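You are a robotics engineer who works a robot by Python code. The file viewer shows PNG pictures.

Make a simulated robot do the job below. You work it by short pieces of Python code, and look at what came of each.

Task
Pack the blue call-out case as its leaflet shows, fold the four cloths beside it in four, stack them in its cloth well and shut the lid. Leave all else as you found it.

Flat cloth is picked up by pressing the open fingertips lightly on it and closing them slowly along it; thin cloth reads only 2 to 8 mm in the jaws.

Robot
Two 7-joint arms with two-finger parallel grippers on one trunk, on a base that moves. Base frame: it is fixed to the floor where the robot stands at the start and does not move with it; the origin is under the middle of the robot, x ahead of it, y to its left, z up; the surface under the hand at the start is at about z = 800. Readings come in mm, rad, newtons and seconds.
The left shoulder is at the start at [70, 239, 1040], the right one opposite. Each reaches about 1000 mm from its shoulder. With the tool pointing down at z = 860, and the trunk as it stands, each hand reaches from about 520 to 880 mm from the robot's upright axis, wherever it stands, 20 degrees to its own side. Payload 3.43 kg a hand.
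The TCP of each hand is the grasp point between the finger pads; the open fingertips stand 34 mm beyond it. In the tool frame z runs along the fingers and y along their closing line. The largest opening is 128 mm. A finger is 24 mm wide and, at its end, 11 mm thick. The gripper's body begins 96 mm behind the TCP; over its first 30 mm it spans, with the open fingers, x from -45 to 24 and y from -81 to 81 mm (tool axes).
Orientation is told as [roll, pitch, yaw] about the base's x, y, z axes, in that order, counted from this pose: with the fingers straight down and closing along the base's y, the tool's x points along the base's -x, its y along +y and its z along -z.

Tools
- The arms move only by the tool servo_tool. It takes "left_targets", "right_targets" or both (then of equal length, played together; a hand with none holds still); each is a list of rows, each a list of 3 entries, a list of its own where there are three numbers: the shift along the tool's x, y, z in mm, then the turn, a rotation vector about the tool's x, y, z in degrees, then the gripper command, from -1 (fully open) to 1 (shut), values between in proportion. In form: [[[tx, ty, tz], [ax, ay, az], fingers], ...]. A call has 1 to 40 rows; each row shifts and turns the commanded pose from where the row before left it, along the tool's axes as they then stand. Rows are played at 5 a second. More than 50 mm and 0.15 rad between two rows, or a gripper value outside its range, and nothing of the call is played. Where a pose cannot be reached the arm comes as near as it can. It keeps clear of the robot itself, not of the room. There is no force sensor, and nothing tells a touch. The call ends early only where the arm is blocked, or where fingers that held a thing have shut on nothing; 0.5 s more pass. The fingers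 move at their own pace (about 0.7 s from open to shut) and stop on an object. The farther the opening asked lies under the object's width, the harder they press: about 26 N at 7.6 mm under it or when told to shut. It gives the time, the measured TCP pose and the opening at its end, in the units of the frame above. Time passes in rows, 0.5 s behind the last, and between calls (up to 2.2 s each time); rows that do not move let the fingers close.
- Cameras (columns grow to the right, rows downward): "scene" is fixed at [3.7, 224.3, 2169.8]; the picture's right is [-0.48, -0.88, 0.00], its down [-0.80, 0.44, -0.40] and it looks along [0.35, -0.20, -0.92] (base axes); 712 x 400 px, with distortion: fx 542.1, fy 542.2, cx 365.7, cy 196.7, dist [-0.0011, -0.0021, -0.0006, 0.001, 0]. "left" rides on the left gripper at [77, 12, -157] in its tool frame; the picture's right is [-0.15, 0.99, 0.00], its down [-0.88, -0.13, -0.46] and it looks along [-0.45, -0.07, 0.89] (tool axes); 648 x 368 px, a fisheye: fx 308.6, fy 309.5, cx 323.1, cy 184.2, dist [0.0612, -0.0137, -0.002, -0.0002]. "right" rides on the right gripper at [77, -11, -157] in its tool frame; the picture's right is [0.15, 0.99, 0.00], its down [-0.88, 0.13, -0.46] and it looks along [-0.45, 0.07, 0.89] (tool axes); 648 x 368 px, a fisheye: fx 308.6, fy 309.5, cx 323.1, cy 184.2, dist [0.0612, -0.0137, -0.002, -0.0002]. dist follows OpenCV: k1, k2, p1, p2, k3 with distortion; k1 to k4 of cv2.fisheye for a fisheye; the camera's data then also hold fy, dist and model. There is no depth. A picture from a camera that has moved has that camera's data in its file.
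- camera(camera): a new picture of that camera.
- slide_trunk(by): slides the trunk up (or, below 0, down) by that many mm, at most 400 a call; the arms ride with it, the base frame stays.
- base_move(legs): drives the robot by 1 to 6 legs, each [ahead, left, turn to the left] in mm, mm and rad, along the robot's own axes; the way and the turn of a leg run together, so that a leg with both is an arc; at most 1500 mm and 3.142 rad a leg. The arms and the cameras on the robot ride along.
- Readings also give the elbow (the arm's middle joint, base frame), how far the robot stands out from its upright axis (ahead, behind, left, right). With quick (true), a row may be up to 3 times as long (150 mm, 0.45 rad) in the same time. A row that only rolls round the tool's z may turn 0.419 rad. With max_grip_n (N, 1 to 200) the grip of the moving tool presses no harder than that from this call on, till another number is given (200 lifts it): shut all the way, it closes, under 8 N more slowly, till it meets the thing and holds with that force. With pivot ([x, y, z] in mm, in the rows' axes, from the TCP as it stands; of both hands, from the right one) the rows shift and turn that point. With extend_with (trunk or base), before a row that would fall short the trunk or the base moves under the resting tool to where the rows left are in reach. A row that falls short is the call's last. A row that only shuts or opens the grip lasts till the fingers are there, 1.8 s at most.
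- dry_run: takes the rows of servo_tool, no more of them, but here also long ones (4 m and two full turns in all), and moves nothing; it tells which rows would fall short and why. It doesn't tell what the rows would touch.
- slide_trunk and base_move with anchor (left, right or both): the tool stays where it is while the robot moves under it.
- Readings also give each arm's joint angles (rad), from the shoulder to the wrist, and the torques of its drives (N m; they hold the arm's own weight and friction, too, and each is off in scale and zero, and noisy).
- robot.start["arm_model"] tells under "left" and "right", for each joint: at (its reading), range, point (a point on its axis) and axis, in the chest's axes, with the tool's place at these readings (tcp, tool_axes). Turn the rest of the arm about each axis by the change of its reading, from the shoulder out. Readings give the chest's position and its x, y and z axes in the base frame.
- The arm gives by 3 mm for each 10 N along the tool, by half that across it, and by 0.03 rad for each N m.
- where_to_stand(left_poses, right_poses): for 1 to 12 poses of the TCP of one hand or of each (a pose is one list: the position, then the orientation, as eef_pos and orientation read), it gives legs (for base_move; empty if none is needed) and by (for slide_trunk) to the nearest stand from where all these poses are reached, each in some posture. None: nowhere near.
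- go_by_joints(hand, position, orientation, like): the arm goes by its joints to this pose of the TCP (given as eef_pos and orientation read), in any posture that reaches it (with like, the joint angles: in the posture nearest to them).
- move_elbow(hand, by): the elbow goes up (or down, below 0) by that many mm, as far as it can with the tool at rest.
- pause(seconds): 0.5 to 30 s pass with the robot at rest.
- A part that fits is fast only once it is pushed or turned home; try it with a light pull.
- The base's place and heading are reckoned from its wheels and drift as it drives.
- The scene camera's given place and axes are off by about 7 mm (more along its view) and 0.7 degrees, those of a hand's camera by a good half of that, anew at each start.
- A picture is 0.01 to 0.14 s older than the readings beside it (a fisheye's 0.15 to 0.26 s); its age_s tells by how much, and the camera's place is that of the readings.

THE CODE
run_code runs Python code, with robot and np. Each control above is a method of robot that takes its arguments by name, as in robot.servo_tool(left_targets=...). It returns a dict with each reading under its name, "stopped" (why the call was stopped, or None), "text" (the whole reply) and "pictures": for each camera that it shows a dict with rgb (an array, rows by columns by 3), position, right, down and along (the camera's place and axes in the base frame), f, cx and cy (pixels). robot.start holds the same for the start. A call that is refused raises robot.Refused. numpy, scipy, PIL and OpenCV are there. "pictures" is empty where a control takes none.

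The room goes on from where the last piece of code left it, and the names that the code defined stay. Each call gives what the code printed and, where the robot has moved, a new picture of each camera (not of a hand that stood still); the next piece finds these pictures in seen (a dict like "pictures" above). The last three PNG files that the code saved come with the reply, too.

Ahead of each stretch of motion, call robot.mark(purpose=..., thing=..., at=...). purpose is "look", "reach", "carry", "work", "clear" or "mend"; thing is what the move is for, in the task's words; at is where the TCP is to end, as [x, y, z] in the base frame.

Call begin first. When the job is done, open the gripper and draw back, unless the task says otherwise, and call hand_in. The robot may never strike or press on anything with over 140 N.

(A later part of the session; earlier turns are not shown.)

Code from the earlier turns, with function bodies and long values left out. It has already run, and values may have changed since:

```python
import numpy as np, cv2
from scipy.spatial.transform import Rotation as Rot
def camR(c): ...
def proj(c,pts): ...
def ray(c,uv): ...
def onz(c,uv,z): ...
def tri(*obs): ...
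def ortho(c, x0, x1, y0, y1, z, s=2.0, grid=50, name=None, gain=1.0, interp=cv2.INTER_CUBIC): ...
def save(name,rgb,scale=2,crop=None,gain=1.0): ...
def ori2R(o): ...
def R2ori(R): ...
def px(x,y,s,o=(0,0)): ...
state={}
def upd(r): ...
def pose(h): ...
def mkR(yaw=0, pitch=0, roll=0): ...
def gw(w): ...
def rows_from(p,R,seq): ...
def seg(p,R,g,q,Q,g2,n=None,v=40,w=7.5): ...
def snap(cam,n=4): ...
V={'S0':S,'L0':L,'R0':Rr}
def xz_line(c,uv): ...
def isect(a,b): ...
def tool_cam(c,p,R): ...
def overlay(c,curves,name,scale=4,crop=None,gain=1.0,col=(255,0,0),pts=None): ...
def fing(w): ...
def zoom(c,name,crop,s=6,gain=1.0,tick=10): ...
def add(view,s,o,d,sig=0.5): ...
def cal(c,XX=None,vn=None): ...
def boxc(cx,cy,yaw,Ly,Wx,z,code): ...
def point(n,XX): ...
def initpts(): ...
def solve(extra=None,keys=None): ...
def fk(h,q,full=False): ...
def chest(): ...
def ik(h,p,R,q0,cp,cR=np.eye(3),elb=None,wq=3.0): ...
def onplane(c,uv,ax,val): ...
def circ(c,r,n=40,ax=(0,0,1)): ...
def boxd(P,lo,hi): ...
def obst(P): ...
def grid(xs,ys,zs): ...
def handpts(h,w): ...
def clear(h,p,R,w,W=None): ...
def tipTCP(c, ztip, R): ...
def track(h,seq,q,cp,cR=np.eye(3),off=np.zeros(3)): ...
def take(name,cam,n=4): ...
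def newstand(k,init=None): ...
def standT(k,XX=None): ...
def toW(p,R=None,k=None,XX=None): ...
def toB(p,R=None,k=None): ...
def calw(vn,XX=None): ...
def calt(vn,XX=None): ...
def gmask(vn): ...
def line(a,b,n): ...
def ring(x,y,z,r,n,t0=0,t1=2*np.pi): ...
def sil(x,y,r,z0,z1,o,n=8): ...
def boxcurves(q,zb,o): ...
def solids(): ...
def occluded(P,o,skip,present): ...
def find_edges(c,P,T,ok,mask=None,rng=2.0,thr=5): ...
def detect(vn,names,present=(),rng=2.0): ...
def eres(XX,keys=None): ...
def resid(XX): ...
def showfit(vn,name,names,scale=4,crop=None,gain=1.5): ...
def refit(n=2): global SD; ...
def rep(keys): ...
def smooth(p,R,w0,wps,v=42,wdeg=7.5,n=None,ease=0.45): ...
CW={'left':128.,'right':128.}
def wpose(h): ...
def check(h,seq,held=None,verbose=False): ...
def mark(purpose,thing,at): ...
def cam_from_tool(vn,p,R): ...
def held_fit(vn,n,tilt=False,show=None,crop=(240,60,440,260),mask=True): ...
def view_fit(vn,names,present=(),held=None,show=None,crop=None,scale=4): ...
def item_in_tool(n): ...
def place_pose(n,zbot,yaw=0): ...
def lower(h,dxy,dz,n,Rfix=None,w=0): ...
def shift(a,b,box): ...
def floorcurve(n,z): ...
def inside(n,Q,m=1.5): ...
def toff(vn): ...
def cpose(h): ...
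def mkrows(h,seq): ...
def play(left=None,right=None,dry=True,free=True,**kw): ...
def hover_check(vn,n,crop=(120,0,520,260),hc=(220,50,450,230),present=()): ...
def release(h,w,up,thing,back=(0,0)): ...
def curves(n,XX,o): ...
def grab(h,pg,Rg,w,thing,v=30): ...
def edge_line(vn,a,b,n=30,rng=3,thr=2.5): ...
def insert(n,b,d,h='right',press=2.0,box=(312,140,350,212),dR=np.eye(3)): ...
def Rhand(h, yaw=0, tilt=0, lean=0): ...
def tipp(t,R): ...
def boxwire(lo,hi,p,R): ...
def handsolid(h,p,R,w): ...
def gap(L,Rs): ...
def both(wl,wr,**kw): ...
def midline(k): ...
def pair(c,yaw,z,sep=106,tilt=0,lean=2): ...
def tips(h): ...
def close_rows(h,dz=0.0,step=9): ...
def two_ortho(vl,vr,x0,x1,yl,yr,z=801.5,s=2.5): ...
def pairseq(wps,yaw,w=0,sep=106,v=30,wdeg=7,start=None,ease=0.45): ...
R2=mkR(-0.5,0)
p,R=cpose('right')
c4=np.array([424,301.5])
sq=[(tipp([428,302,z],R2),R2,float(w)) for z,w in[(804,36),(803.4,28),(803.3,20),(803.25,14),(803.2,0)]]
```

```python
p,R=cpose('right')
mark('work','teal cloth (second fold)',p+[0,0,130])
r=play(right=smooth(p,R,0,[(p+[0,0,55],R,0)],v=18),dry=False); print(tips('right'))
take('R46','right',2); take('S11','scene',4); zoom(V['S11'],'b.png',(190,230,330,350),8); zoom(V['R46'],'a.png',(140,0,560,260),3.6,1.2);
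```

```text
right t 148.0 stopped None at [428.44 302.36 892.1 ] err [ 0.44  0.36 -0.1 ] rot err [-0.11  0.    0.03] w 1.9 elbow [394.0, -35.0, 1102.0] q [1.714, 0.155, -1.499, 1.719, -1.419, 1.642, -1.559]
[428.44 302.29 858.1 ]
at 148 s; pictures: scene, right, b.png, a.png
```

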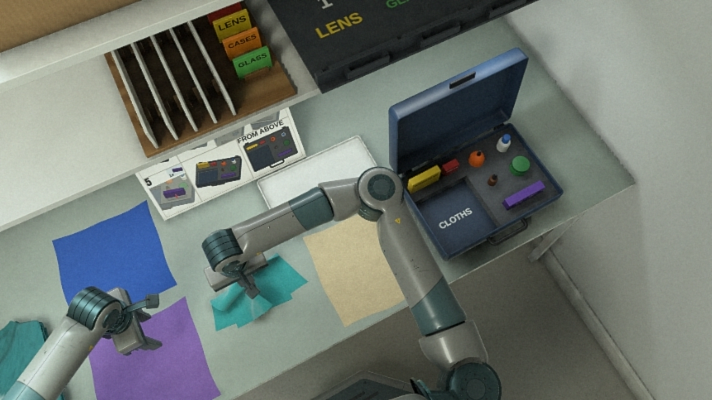

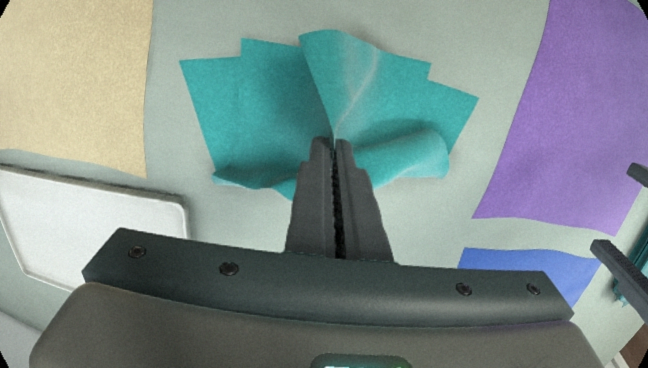

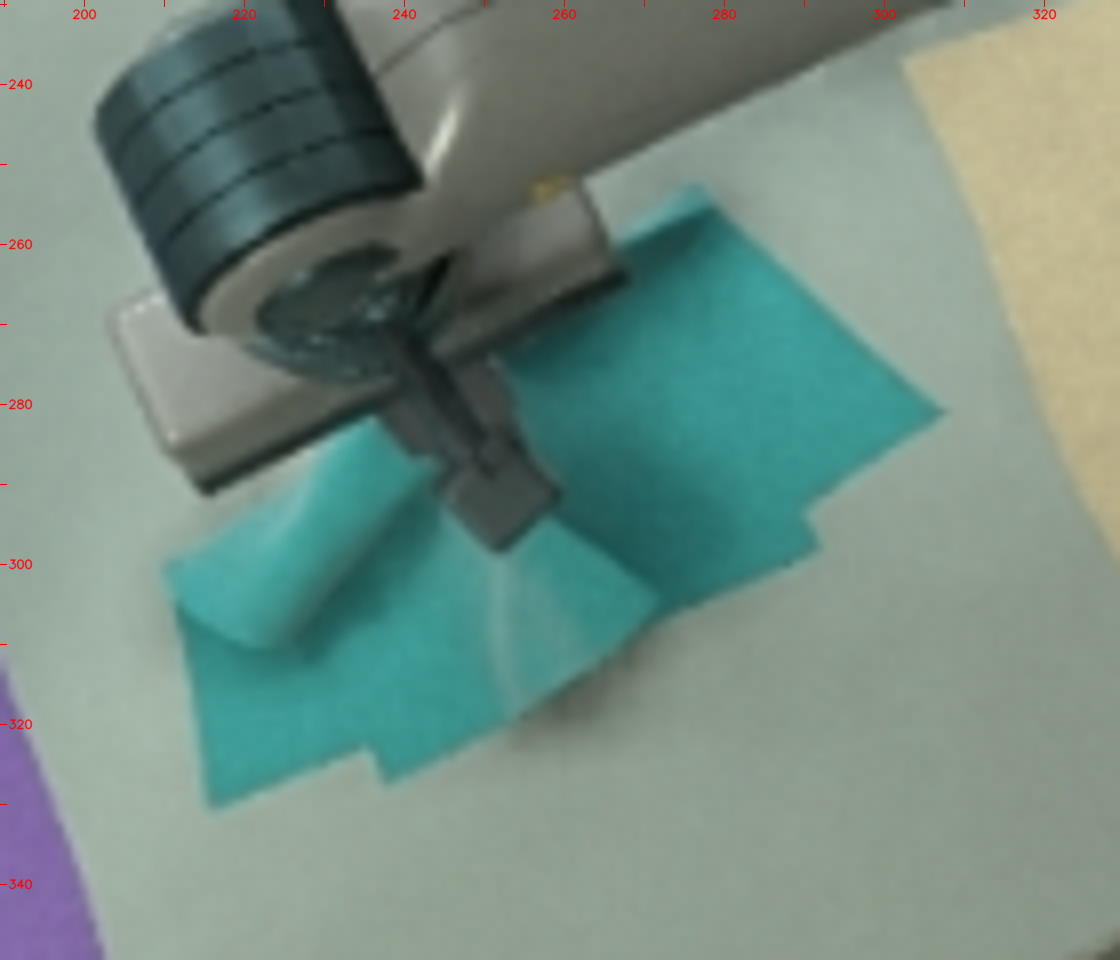

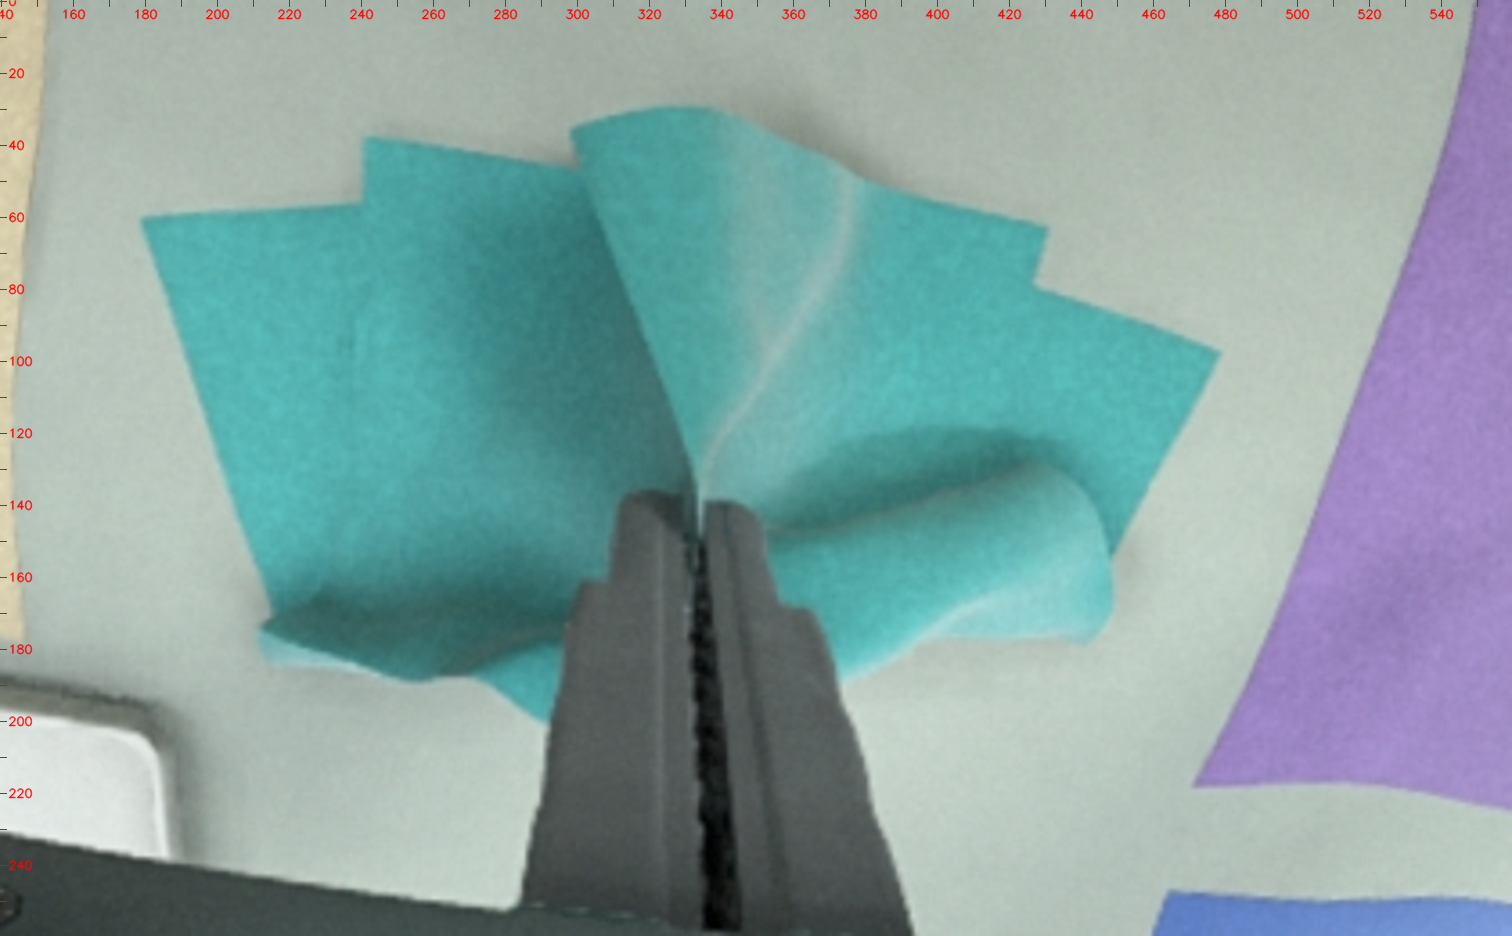

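```python
import inspect
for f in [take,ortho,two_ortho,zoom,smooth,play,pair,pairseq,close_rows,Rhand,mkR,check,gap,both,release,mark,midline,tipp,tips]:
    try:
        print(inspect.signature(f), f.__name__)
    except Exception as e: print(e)
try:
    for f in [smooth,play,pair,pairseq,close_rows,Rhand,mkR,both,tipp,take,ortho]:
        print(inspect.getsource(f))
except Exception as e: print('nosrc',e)
print(tips('right'),tips('left'),CW)
```

```text
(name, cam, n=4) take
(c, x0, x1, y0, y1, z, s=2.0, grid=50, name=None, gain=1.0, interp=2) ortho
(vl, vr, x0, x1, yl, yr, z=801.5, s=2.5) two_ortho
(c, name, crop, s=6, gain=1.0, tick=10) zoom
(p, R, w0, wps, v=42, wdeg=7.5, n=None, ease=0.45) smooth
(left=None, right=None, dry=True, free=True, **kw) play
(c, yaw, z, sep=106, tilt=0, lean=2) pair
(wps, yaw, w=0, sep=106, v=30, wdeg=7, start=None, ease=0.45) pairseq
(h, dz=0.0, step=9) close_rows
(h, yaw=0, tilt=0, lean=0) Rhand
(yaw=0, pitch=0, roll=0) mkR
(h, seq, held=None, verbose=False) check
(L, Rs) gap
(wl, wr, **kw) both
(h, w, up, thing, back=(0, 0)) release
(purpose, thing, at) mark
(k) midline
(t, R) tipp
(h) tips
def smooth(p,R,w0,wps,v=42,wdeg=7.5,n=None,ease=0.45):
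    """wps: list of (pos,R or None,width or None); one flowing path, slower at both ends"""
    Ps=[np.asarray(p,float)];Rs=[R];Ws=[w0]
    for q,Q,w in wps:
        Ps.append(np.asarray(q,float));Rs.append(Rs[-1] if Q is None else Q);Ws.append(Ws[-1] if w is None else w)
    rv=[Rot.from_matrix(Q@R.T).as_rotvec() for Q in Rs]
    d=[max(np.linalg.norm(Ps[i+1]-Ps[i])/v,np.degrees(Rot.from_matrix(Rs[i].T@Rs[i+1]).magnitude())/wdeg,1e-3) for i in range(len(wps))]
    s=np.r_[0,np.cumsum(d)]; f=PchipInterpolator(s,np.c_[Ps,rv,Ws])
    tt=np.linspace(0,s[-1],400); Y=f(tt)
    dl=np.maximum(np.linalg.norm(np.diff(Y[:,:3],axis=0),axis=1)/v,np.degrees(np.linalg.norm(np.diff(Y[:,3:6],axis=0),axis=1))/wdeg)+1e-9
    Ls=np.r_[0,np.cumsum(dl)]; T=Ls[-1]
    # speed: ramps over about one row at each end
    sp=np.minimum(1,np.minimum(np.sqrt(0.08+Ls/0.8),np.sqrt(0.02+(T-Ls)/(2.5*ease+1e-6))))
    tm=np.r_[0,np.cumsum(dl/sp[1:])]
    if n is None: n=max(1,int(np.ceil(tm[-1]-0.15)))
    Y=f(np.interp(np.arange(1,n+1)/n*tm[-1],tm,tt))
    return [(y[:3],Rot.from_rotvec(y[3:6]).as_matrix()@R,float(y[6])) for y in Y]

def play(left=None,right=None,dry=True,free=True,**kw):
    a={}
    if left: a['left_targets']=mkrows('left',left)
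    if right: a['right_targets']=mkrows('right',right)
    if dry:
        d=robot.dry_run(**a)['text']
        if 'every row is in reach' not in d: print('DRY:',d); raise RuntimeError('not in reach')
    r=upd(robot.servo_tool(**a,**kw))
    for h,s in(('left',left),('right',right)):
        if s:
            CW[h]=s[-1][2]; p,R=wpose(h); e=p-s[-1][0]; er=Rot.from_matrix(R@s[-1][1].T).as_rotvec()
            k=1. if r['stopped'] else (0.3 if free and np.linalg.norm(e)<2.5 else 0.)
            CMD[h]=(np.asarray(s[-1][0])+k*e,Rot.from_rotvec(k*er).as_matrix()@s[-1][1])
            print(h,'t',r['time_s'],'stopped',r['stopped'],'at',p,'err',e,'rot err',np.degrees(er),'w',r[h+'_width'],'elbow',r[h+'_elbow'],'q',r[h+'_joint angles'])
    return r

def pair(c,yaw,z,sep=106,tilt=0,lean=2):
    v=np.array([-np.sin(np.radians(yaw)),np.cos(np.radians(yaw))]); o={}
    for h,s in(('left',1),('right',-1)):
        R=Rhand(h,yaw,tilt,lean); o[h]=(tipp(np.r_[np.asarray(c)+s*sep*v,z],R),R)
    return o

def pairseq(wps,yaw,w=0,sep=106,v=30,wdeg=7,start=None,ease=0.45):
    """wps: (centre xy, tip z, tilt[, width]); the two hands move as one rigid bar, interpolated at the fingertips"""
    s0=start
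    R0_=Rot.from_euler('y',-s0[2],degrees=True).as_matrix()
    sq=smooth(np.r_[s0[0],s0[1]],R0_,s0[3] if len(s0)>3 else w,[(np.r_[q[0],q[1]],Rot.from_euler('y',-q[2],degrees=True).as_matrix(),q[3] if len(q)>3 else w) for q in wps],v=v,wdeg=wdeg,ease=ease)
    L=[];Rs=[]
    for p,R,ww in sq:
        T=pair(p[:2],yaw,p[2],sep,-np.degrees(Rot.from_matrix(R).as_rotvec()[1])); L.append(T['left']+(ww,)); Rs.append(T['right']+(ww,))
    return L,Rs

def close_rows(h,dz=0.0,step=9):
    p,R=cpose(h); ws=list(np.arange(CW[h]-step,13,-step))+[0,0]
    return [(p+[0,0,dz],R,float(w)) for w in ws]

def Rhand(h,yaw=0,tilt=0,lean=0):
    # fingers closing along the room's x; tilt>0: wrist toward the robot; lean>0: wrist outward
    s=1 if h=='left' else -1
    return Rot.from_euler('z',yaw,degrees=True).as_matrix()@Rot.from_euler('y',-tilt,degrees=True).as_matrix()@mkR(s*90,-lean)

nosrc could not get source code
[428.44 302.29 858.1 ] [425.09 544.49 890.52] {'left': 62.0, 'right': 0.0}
at 148 s; pictures: none, as the robot has not moved
```

```python
for n,c in(('S12','scene'),('R47','right'),('L7','left')):
    take(n,c)
from PIL import Image
for n in('S12','R47','L7'):
    im=Image.fromarray(np.clip(V[n]['rgb'],0,255).astype(np.uint8)); im=im.resize((im.width*2,im.height*2),Image.LANCZOS); im.save(n+'.png')
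print(V['S12'].keys())
```

```text
dict_keys(['position', 'right', 'down', 'along', 'f', 'cx', 'cy', 'fy', 'dist', 'model', 'age_s', 'rgb', 'cam'])
at 148 s; pictures: S12.png, R47.png, L7.png
```

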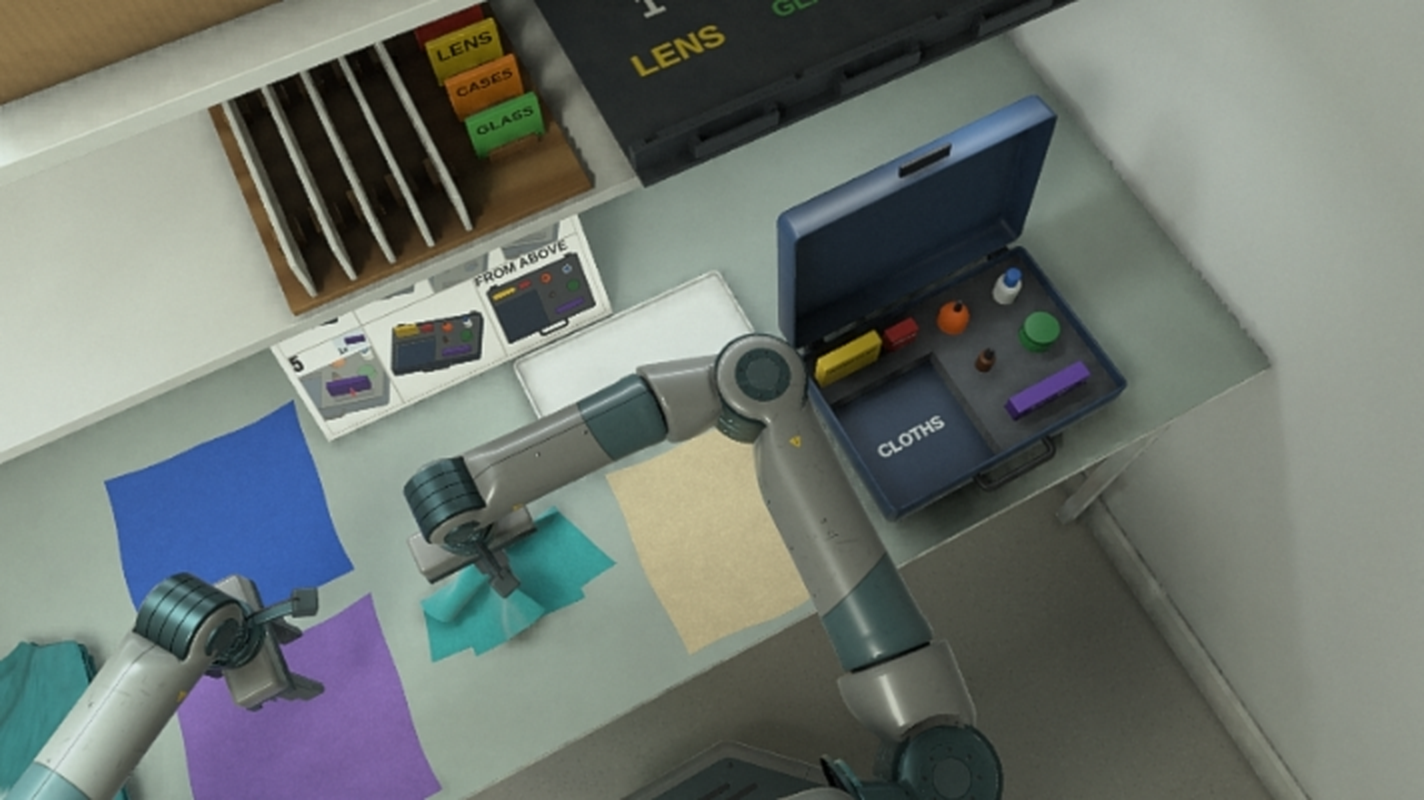

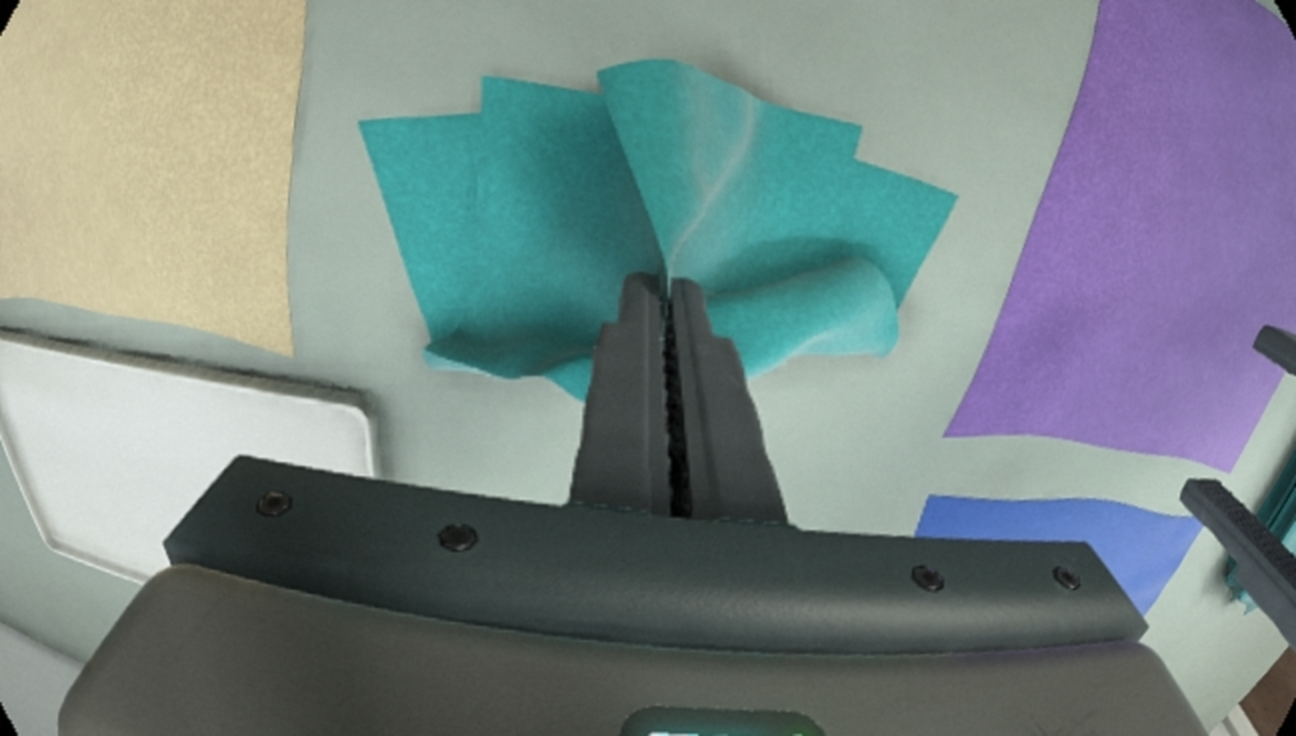

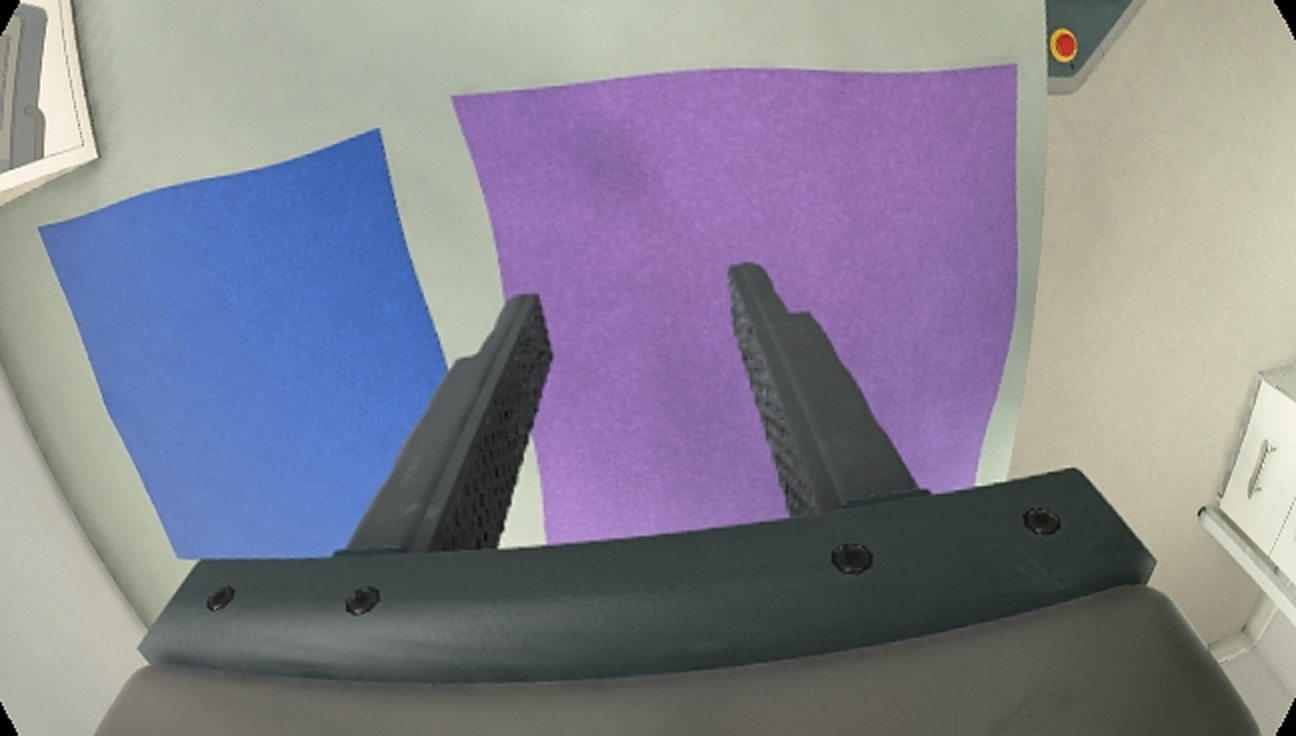

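```python
c=calw('R47')
ortho(c,300,560,130,480,802,s=3,grid=25,name='o1.png',gain=1.2)
c2=calw('S12')
ortho(c2,300,560,130,480,802,s=3,grid=25,name='o2.png',gain=1.2)
```

```text
at 148 s; pictures: o1.png, o2.png
```

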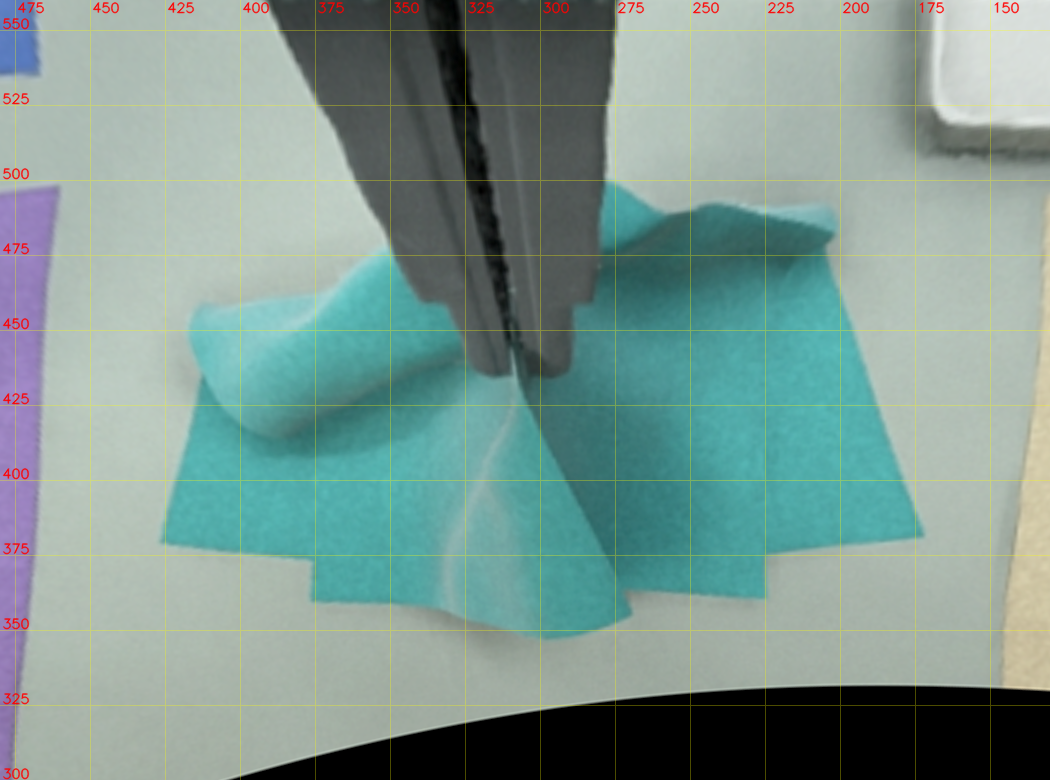

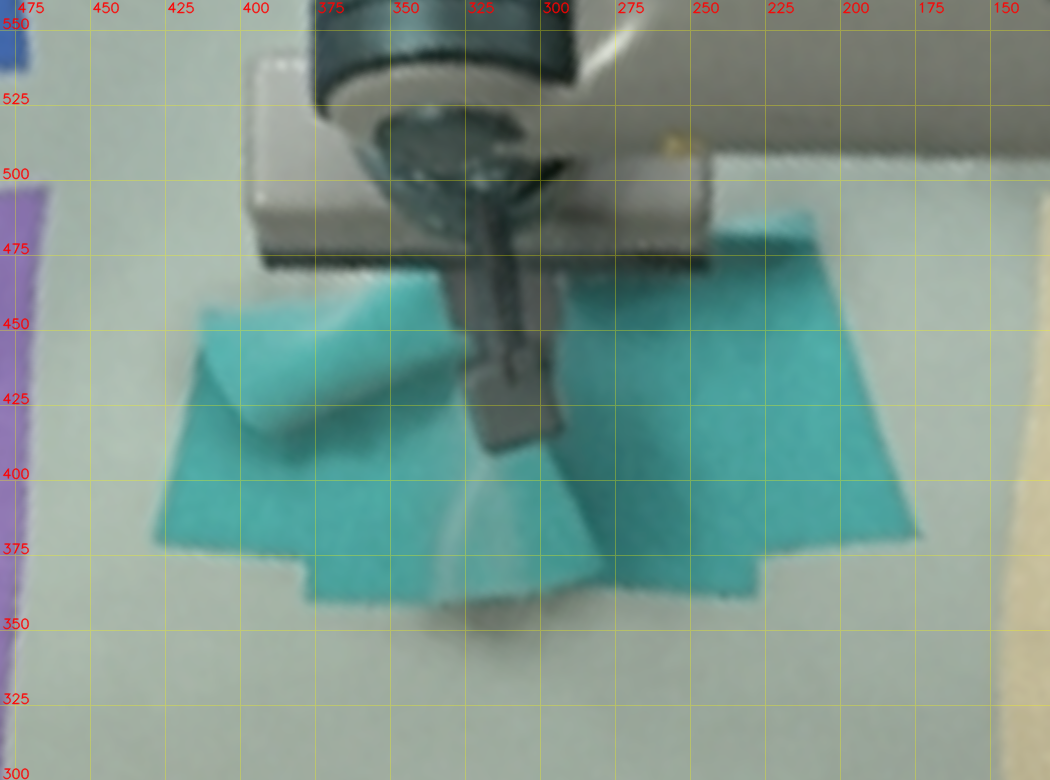

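```python
p,R=cpose('right')
mark('mend','teal cloth',tipp([428,302,803],R))
seq=smooth(p,R,0,[(tipp([428,302,806],R),None,0)],v=16)
for i,w in enumerate([16,26,36,46,56,66,76,86,96]):
    seq.append((tipp([428-0.8*i,302,max(802.6,805-1.0*i)+0.02*(i%2)],R),R,w))
r=play(right=seq,free=False)
take('R48','right');take('S13','scene')
ortho(calw('R48'),300,560,130,480,802,s=3,grid=25,name='o1.png',gain=1.2)
ortho(calw('S13'),300,560,130,480,802,s=3,grid=25,name='o2.png',gain=1.2)
```

```text
right t 151.3 stopped None at [421.94 302.43 836.1 ] err [ 0.34  0.41 -0.5 ] rot err [-0.14  0.12  0.02] w 96.1 elbow [397.0, -36.0, 1067.0] q [1.637, 0.161, -1.553, 1.763, -1.504, 1.588, -1.527]
at 151 s; pictures: scene, right, o1.png, o2.png
```

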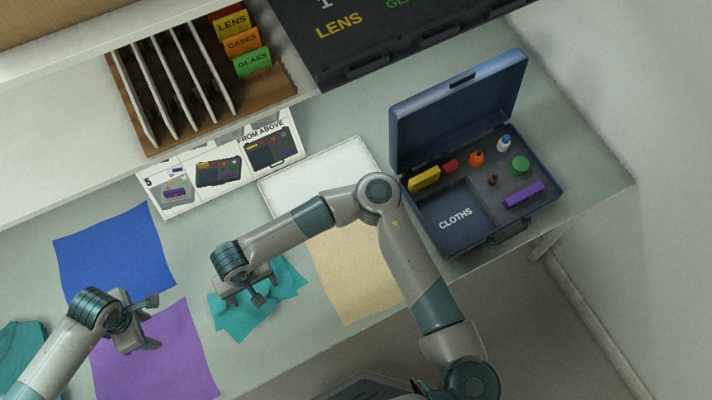

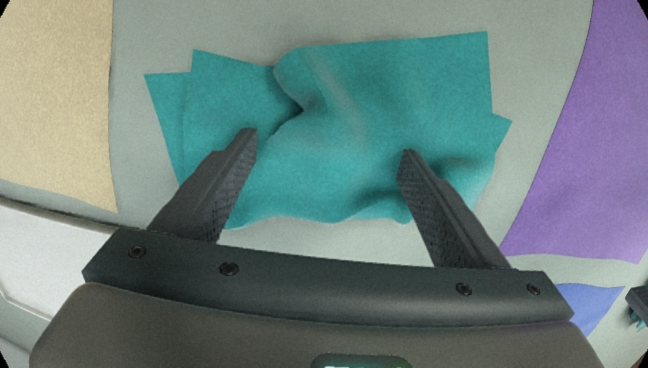

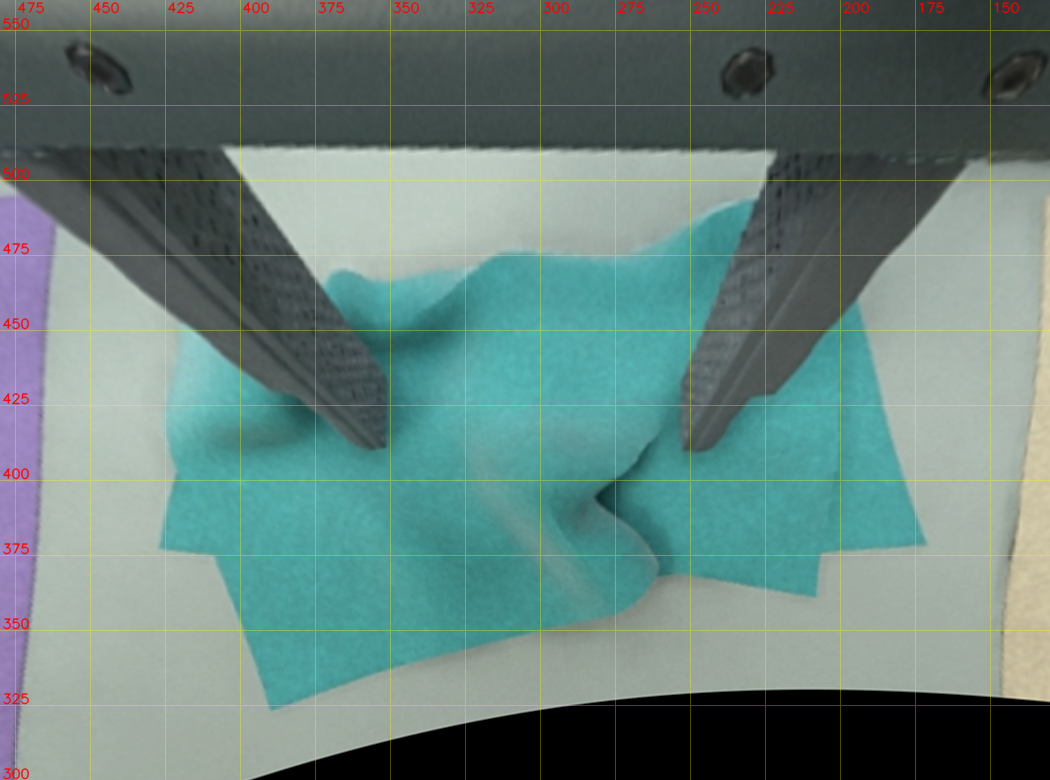

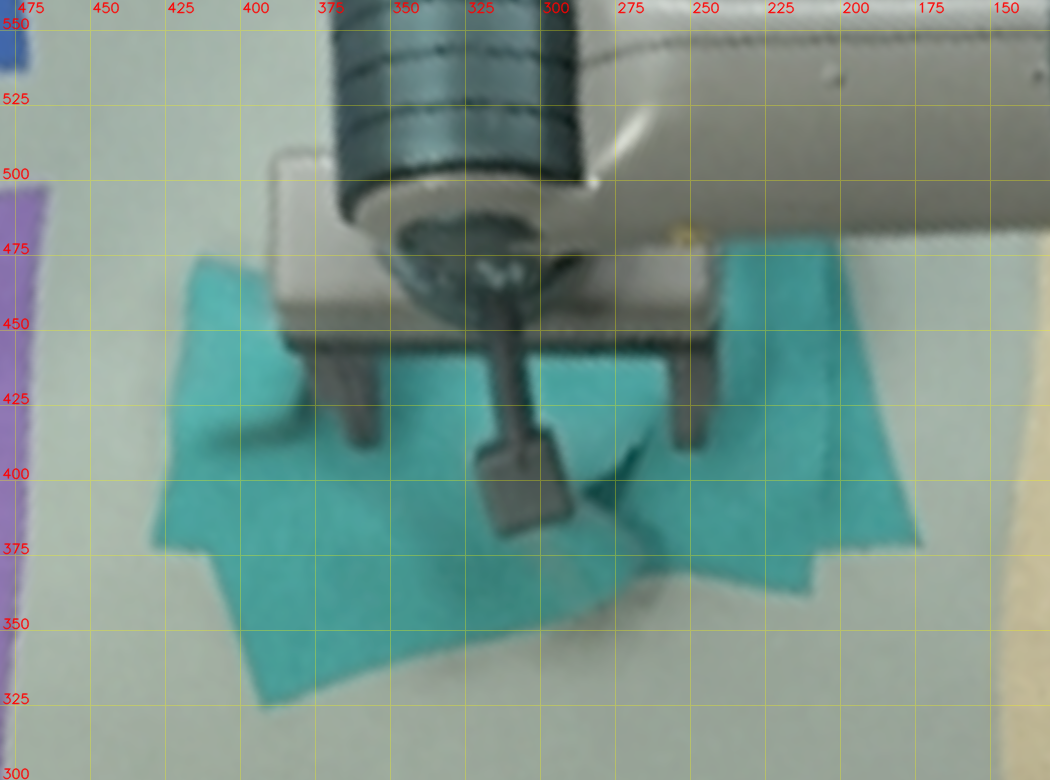

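```python
def Rr(yaw=0,roll=0,tilt=0):
    return Rot.from_euler('z',yaw,degrees=True).as_matrix()@Rot.from_euler('x',roll,degrees=True).as_matrix()@Rot.from_euler('y',-tilt,degrees=True).as_matrix()@mkR(0,0)
def fpt(pt,R,yf,xf=0): return np.asarray(pt,float)-R@np.array([xf,yf,34.])
p,R=cpose('right')
o=p+R@np.array([0,-59,34.]); print(o)
seq=[]
for k,(dx,dy,yaw,roll) in enumerate([(0,0,0,5),(0,-1,1,11),(-2,-5,4,15),(-5,-11,8,15),(-8,-17,12,15),(-10,-21,15,15),(-11,-23,16,15)]):
    Q=Rr(yaw,roll); seq.append((fpt([o[0]+dx,o[1]+dy,802.3],Q,-59),Q,96))
Q=Rr(16,4)
e=np.array([428,186.]); n=np.array([-np.sin(np.radians(16)),np.cos(np.radians(16))])
tgt=fpt(np.r_[e-4*n,818],Q,-22)
seq+=smooth(seq[-1][0],seq[-1][1],96,[(seq[-1][0]+[0,0,14],None,96),(tgt+[0,0,6],Q,44),(tgt,Q,44)],v=22)
print(len(seq),check('right',seq))
mark('mend','teal cloth',tgt)
r=play(right=seq)
take('R49','right');take('S14','scene')
ortho(calw('R49'),300,560,130,480,802,s=3,grid=25,name='o1.png',gain=1.2)
ortho(calw('S14'),300,560,130,480,802,s=3,grid=25,name='o2.png',gain=1.2)
```

```text
[421.09 243.   802.64]
right clear {'lid': 86, 'shelf': 171, 'wall': 542, 'leaf': 239, 'rim': 122} ikerr 0.0 end q [ 1.62  0.43 -1.49  1.94 -1.47  1.58 -1.91] elbow [ 375. -148. 1060.]
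13 {'lid': 86, 'shelf': 171, 'wall': 542, 'leaf': 239, 'rim': 122}
right t 154.3 stopped None at [423.93 201.24 853.4 ] err [ 0.22  0.27 -0.05] rot err [0.09 0.14 0.03] w 44.5 elbow [372.0, -149.0, 1062.0] q [1.621, 0.429, -1.491, 1.936, -1.471, 1.58, -1.909]
at 154 s; pictures: scene, right, o1.png, o2.png
```

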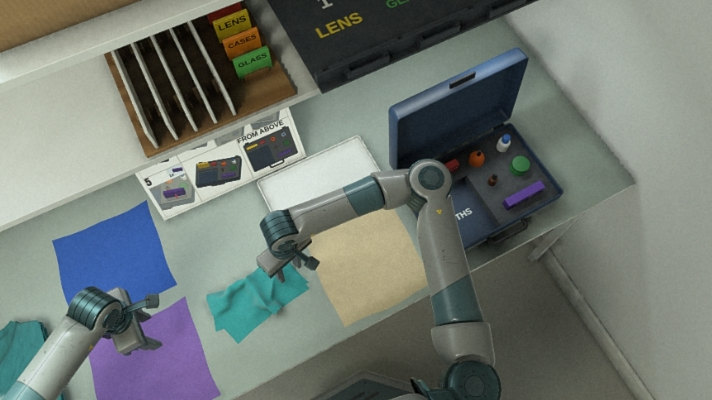

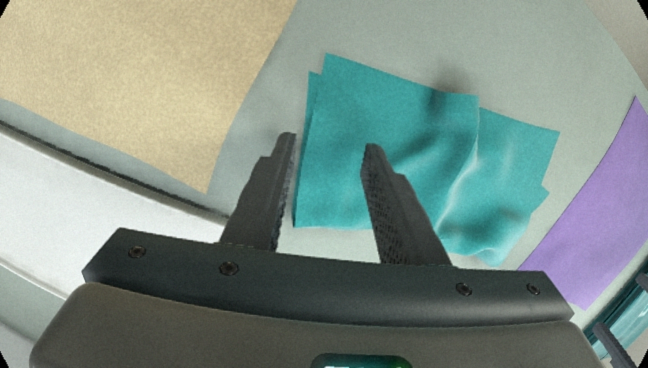

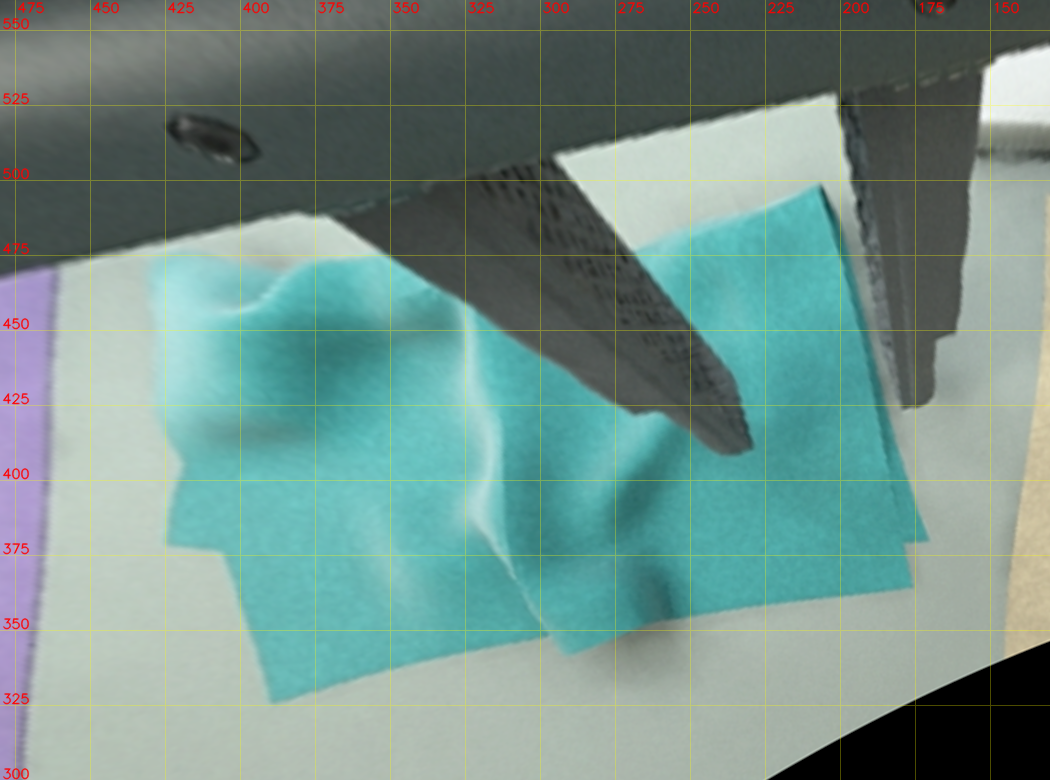

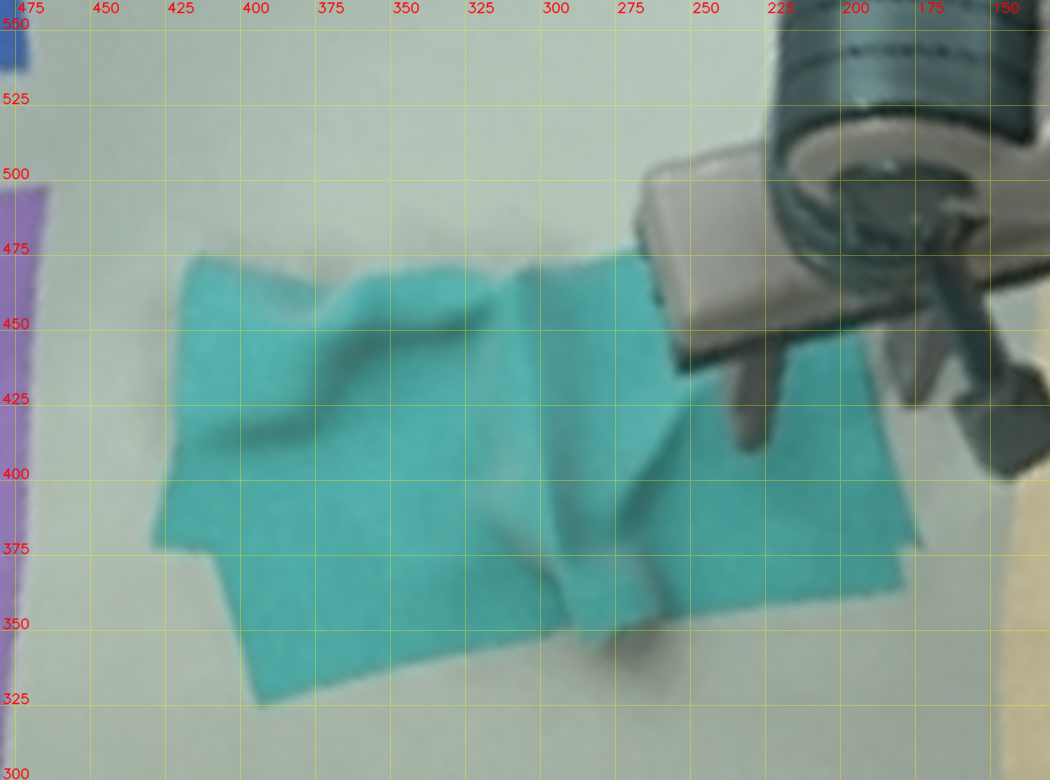

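```python
def edge_rows(e,yaw,side=-1,w0=44,out=4,zt=798.7,ws=(35,26,17),dz=3.6,tilt=0):
    """side -1: outer finger is the -y one. inner finger stays put"""
    n=-side*np.array([-np.sin(np.radians(yaw)),np.cos(np.radians(yaw))])
    xi=np.asarray(e)+(w0-out)*n; o=[]
    for w in (w0,)+tuple(ws):
        wq=max(w,17); th=np.degrees(np.arcsin(dz/(wq+11)))
        Q=Rr(yaw,-side*th,tilt)
        wr=max(w,6)
        P=fpt(np.r_[xi,0],Q,-side*wr/2); zo=(P+Q@np.array([0,side*(wr/2+11),34]))[2]
        o.append((P+[0,0,zt-zo],Q,float(w)))
    return o
p,R=cpose('right')
er=edge_rows([431,186.4],16)
for s in er: print(s[0],s[2])
mark('reach','teal cloth',er[0][0])
seq=smooth(p,R,44,[(er[0][0]+[0,0,4],er[0][1],44),(er[0][0],er[0][1],44)],v=10)+er[1:]
r=play(right=seq,free=False)
take('R50','right')
zoom(V['R50'],'z1.png',(200,30,500,260),s=4,gain=1.2)
```

```text
[426.64 201.61 834.79] 44.0
[425.52 205.52 834.83] 35.0
[424.45 209.23 834.87] 26.0
[423.5  212.55 834.92] 17.0
right t 156.1 stopped None at [423.79 211.34 836.1 ] err [ 0.28 -1.21  1.18] rot err [-0.16 -0.05  0.03] w 16.9 elbow [372.0, -150.0, 1045.0] q [1.576, 0.433, -1.485, 1.932, -1.496, 1.532, -1.918]
at 156 s; pictures: scene, right, z1.png
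```

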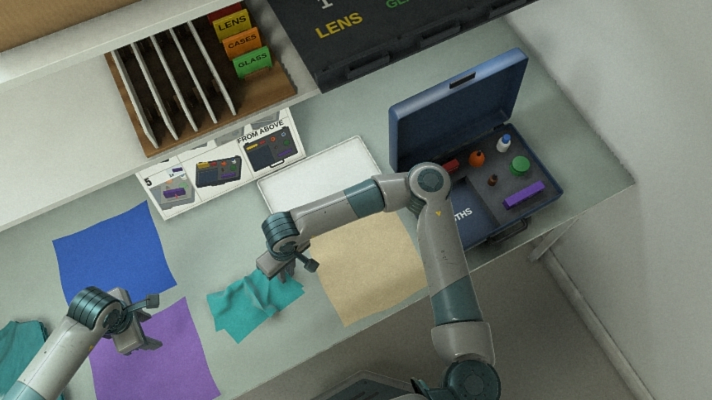

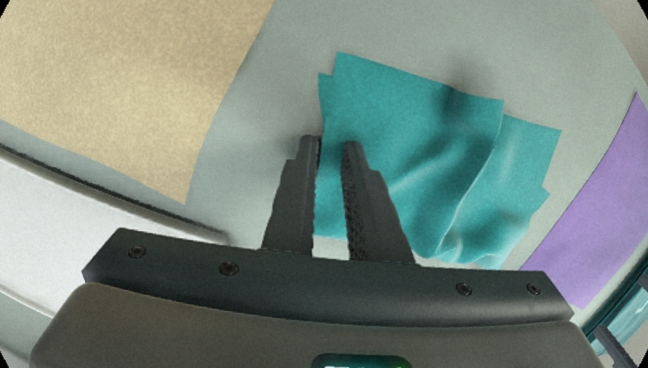

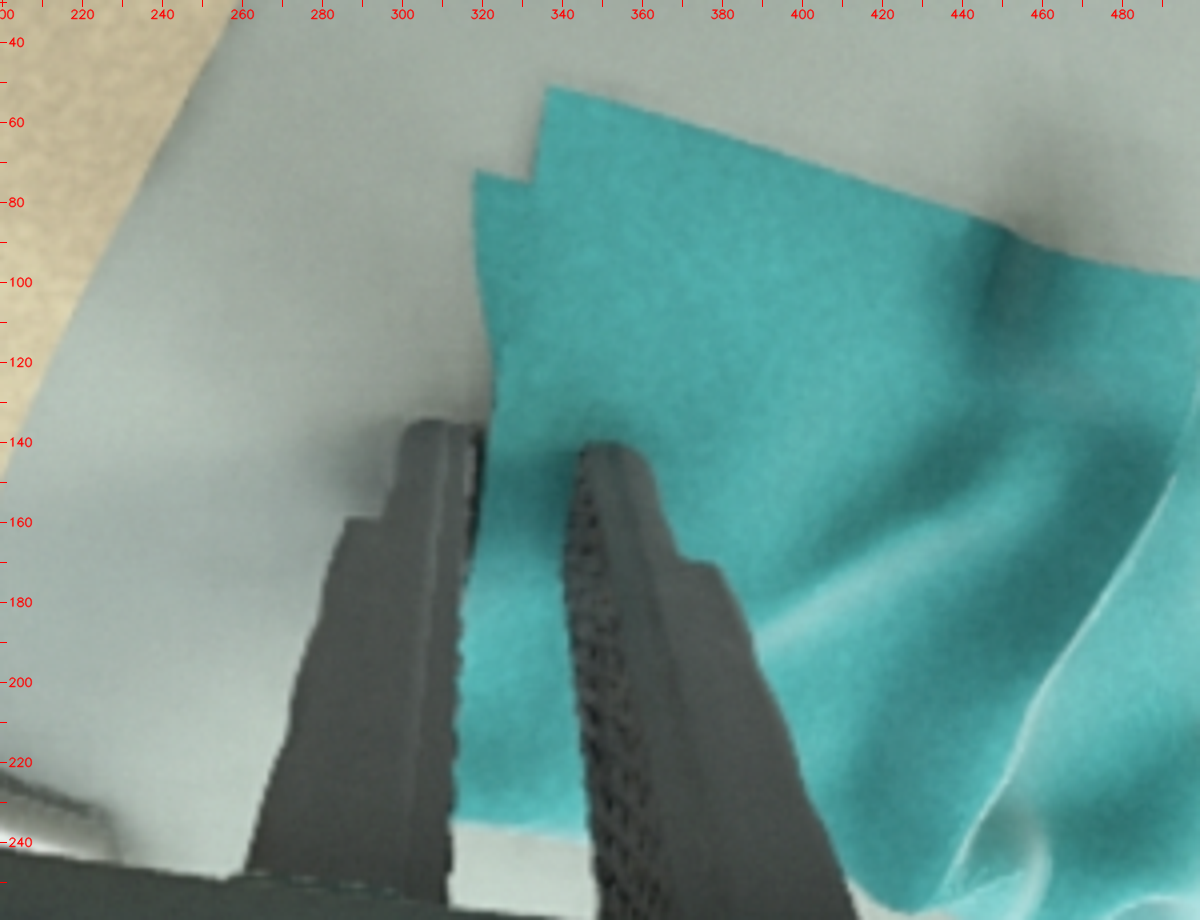

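```python
ortho(calw('R50'),320,540,150,330,802,s=5,grid=25,name='o1.png',gain=1.2)
p,R=wpose('right')
for yf in(-19.5,-8.5,8.5,19.5):
    print(yf,[(p+R@np.array([xf,yf,34.])).round(1) for xf in(-12,12)])
print(robot.start.keys())
print(state if not callable(state) else '')
```

```text
-19.5 [array([439.5, 200.2, 799.9]), array([416.4, 193.5, 799.9])]
-8.5 [array([436.5, 210.7, 801.3]), array([413.4, 204. , 801.3])]
8.5 [array([431.8, 226.9, 803.4]), array([408.7, 220.2, 803.4])]
19.5 [array([428.8, 237.4, 804.8]), array([405.7, 230.7, 804.8])]
dict_keys(['stopped', 'text', 'time_s', 'left_eef_pos', 'left_orientation', 'left_width', 'left_joint angles', 'left_joint torques', 'left_elbow', 'right_eef_pos', 'right_orientation', 'right_width', 'right_joint angles', 'right_joint torques', 'right_elbow', 'trunk travel left (down, up)', 'robot x, y, heading', 'stands out', 'chest position', 'chest axes', 'pictures', 'arm_model'])
{'stopped': None, 'time_s': 156.1, 'left_eef_pos': [427.4, 544.9, 924.5], 'left_orientation': [-0.002, 0.037, 1.569], 'left_width': 60.1, 'left_joint angles': [2.079, 0.974, -1.892, 2.004, -1.258, 1.518, -0.588], 'left_joint torques': [17.19, -10.62, 9.16, -2.62, 0.32, -0.19, 0.14], 'left_elbow': [210.0, 816.0, 1160.0], 'right_eef_pos': [425.0, 211.0, 836.1], 'right_orientation': [0.126, 0.0, 0.276], 'right_width': 16.9, 'right_joint angles': [1.576, 0.433, -1.485, 1.932, -1.496, 1.532, -1.918], 'right_joint torques': [16.86, -1.33, 11.7, -0.05, 0.04, -1.31, -0.02], 'right_elbow': [372.0, -150.0, 1045.0], 'trunk travel left (down, up)': [-520.0, 420.0], 'robot x, y, heading': [-100.7, 245.8, -0.01], 'stands out': [590.0, 300.0, 660.0, 460.0], 'chest position': [-95.2, 241.2, 1039.2], 'chest axes': [[1.0, -0.0029, -0.0038], [0.0029, 1.0, -0.0006], [0.0038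, 0.0006, 1.0]], 'arm_model': {'left': {'at': [2.03052, 0.10996, -1.38387, 1.75109, -1.07512, 1.701, -1.42332], 'range': [[-1.15192, 2.96706], [-0.40143, 2.56563], [-2.56563, 2.56563], [0.03491, 2.51327], [-2.86234, 2.86234], [-2.00713, 2.00713], [-3.00197, 3.00197]], 'point': [[67.0, 165.4, 0.2], [67.0, 241.6, 0.1], [181.3, 255.8, 57.0], [448.5, 257.1, 197.0], [461.4, 149.4, 226.9], [427.9, -75.0, 257.4], [428.1, -75.2, 202.4]], 'axis': [[0.0, -1.0, 0.0021], [-0.4462, 0.0019, 0.8949], [-0.8895, -0.1106, -0.4433], [0.4567, -0.1865, -0.8698], [0.1463, 0.9802, -0.1334], [0.9891, -0.147, 0.004], [-0.0035, 0.0041, 1.0]], 'slides': [False, False, False, False, False, False, False], 'tcp': [428.7, -76.0, 21.4], 'tool_axes': [[-1.0, 0.0, -0.0035], [0.0, 1.0, -0.0041], [0.0035, -0.0041, -1.0]]}, 'right': {'at': [0.1508, 1.96367, 0.24853, 2.09893, -1.0273, 1.69978, -2.559], 'range': [[-1.15192, 2.96706], [-0.40143, 2.56563], [-2.56563, 2.56563], [0.03491, 2.51327], [-2.86234, 2.86234], [-2.00713, 2.00713], [-3.00197, 3.00197]], 'point': [[67.0, -161.1, 0.9], [67.0, -237.3, 1.0], [59.4, -355.9, 49.9], [72.0, -629.6, 176.1], [174.6, -595.2, 207.0], [363.9, -469.9, 236.8], [364.1, -470.1, 181.8]], 'axis': [[0.0, -1.0, 0.0021], [-0.9882, -0.0003, -0.1531], [-0.0586, -0.923, 0.3802], [-0.3801, 0.3728, 0.8465], [0.8269, 0.5471, 0.1303], [-0.5513, 0.8343, -0.0041], [0.0037, -0.0024, -1.0]], 'slides': [False, False, False, False, False, False, False], 'tcp': [364.7, -470.5, 0.8], 'tool_axes': [[-1.0, -0.0014, -0.0037], [-0.0014, 1.0, -0.0024], [0.0037, -0.0024, -1.0]]}}, "left joints allow a turn about the tool's z of": [2.443, -3.665], "right joints allow a turn about the tool's z of": [4.887, -1.047]}
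at 156 s; pictures: o1.png
```

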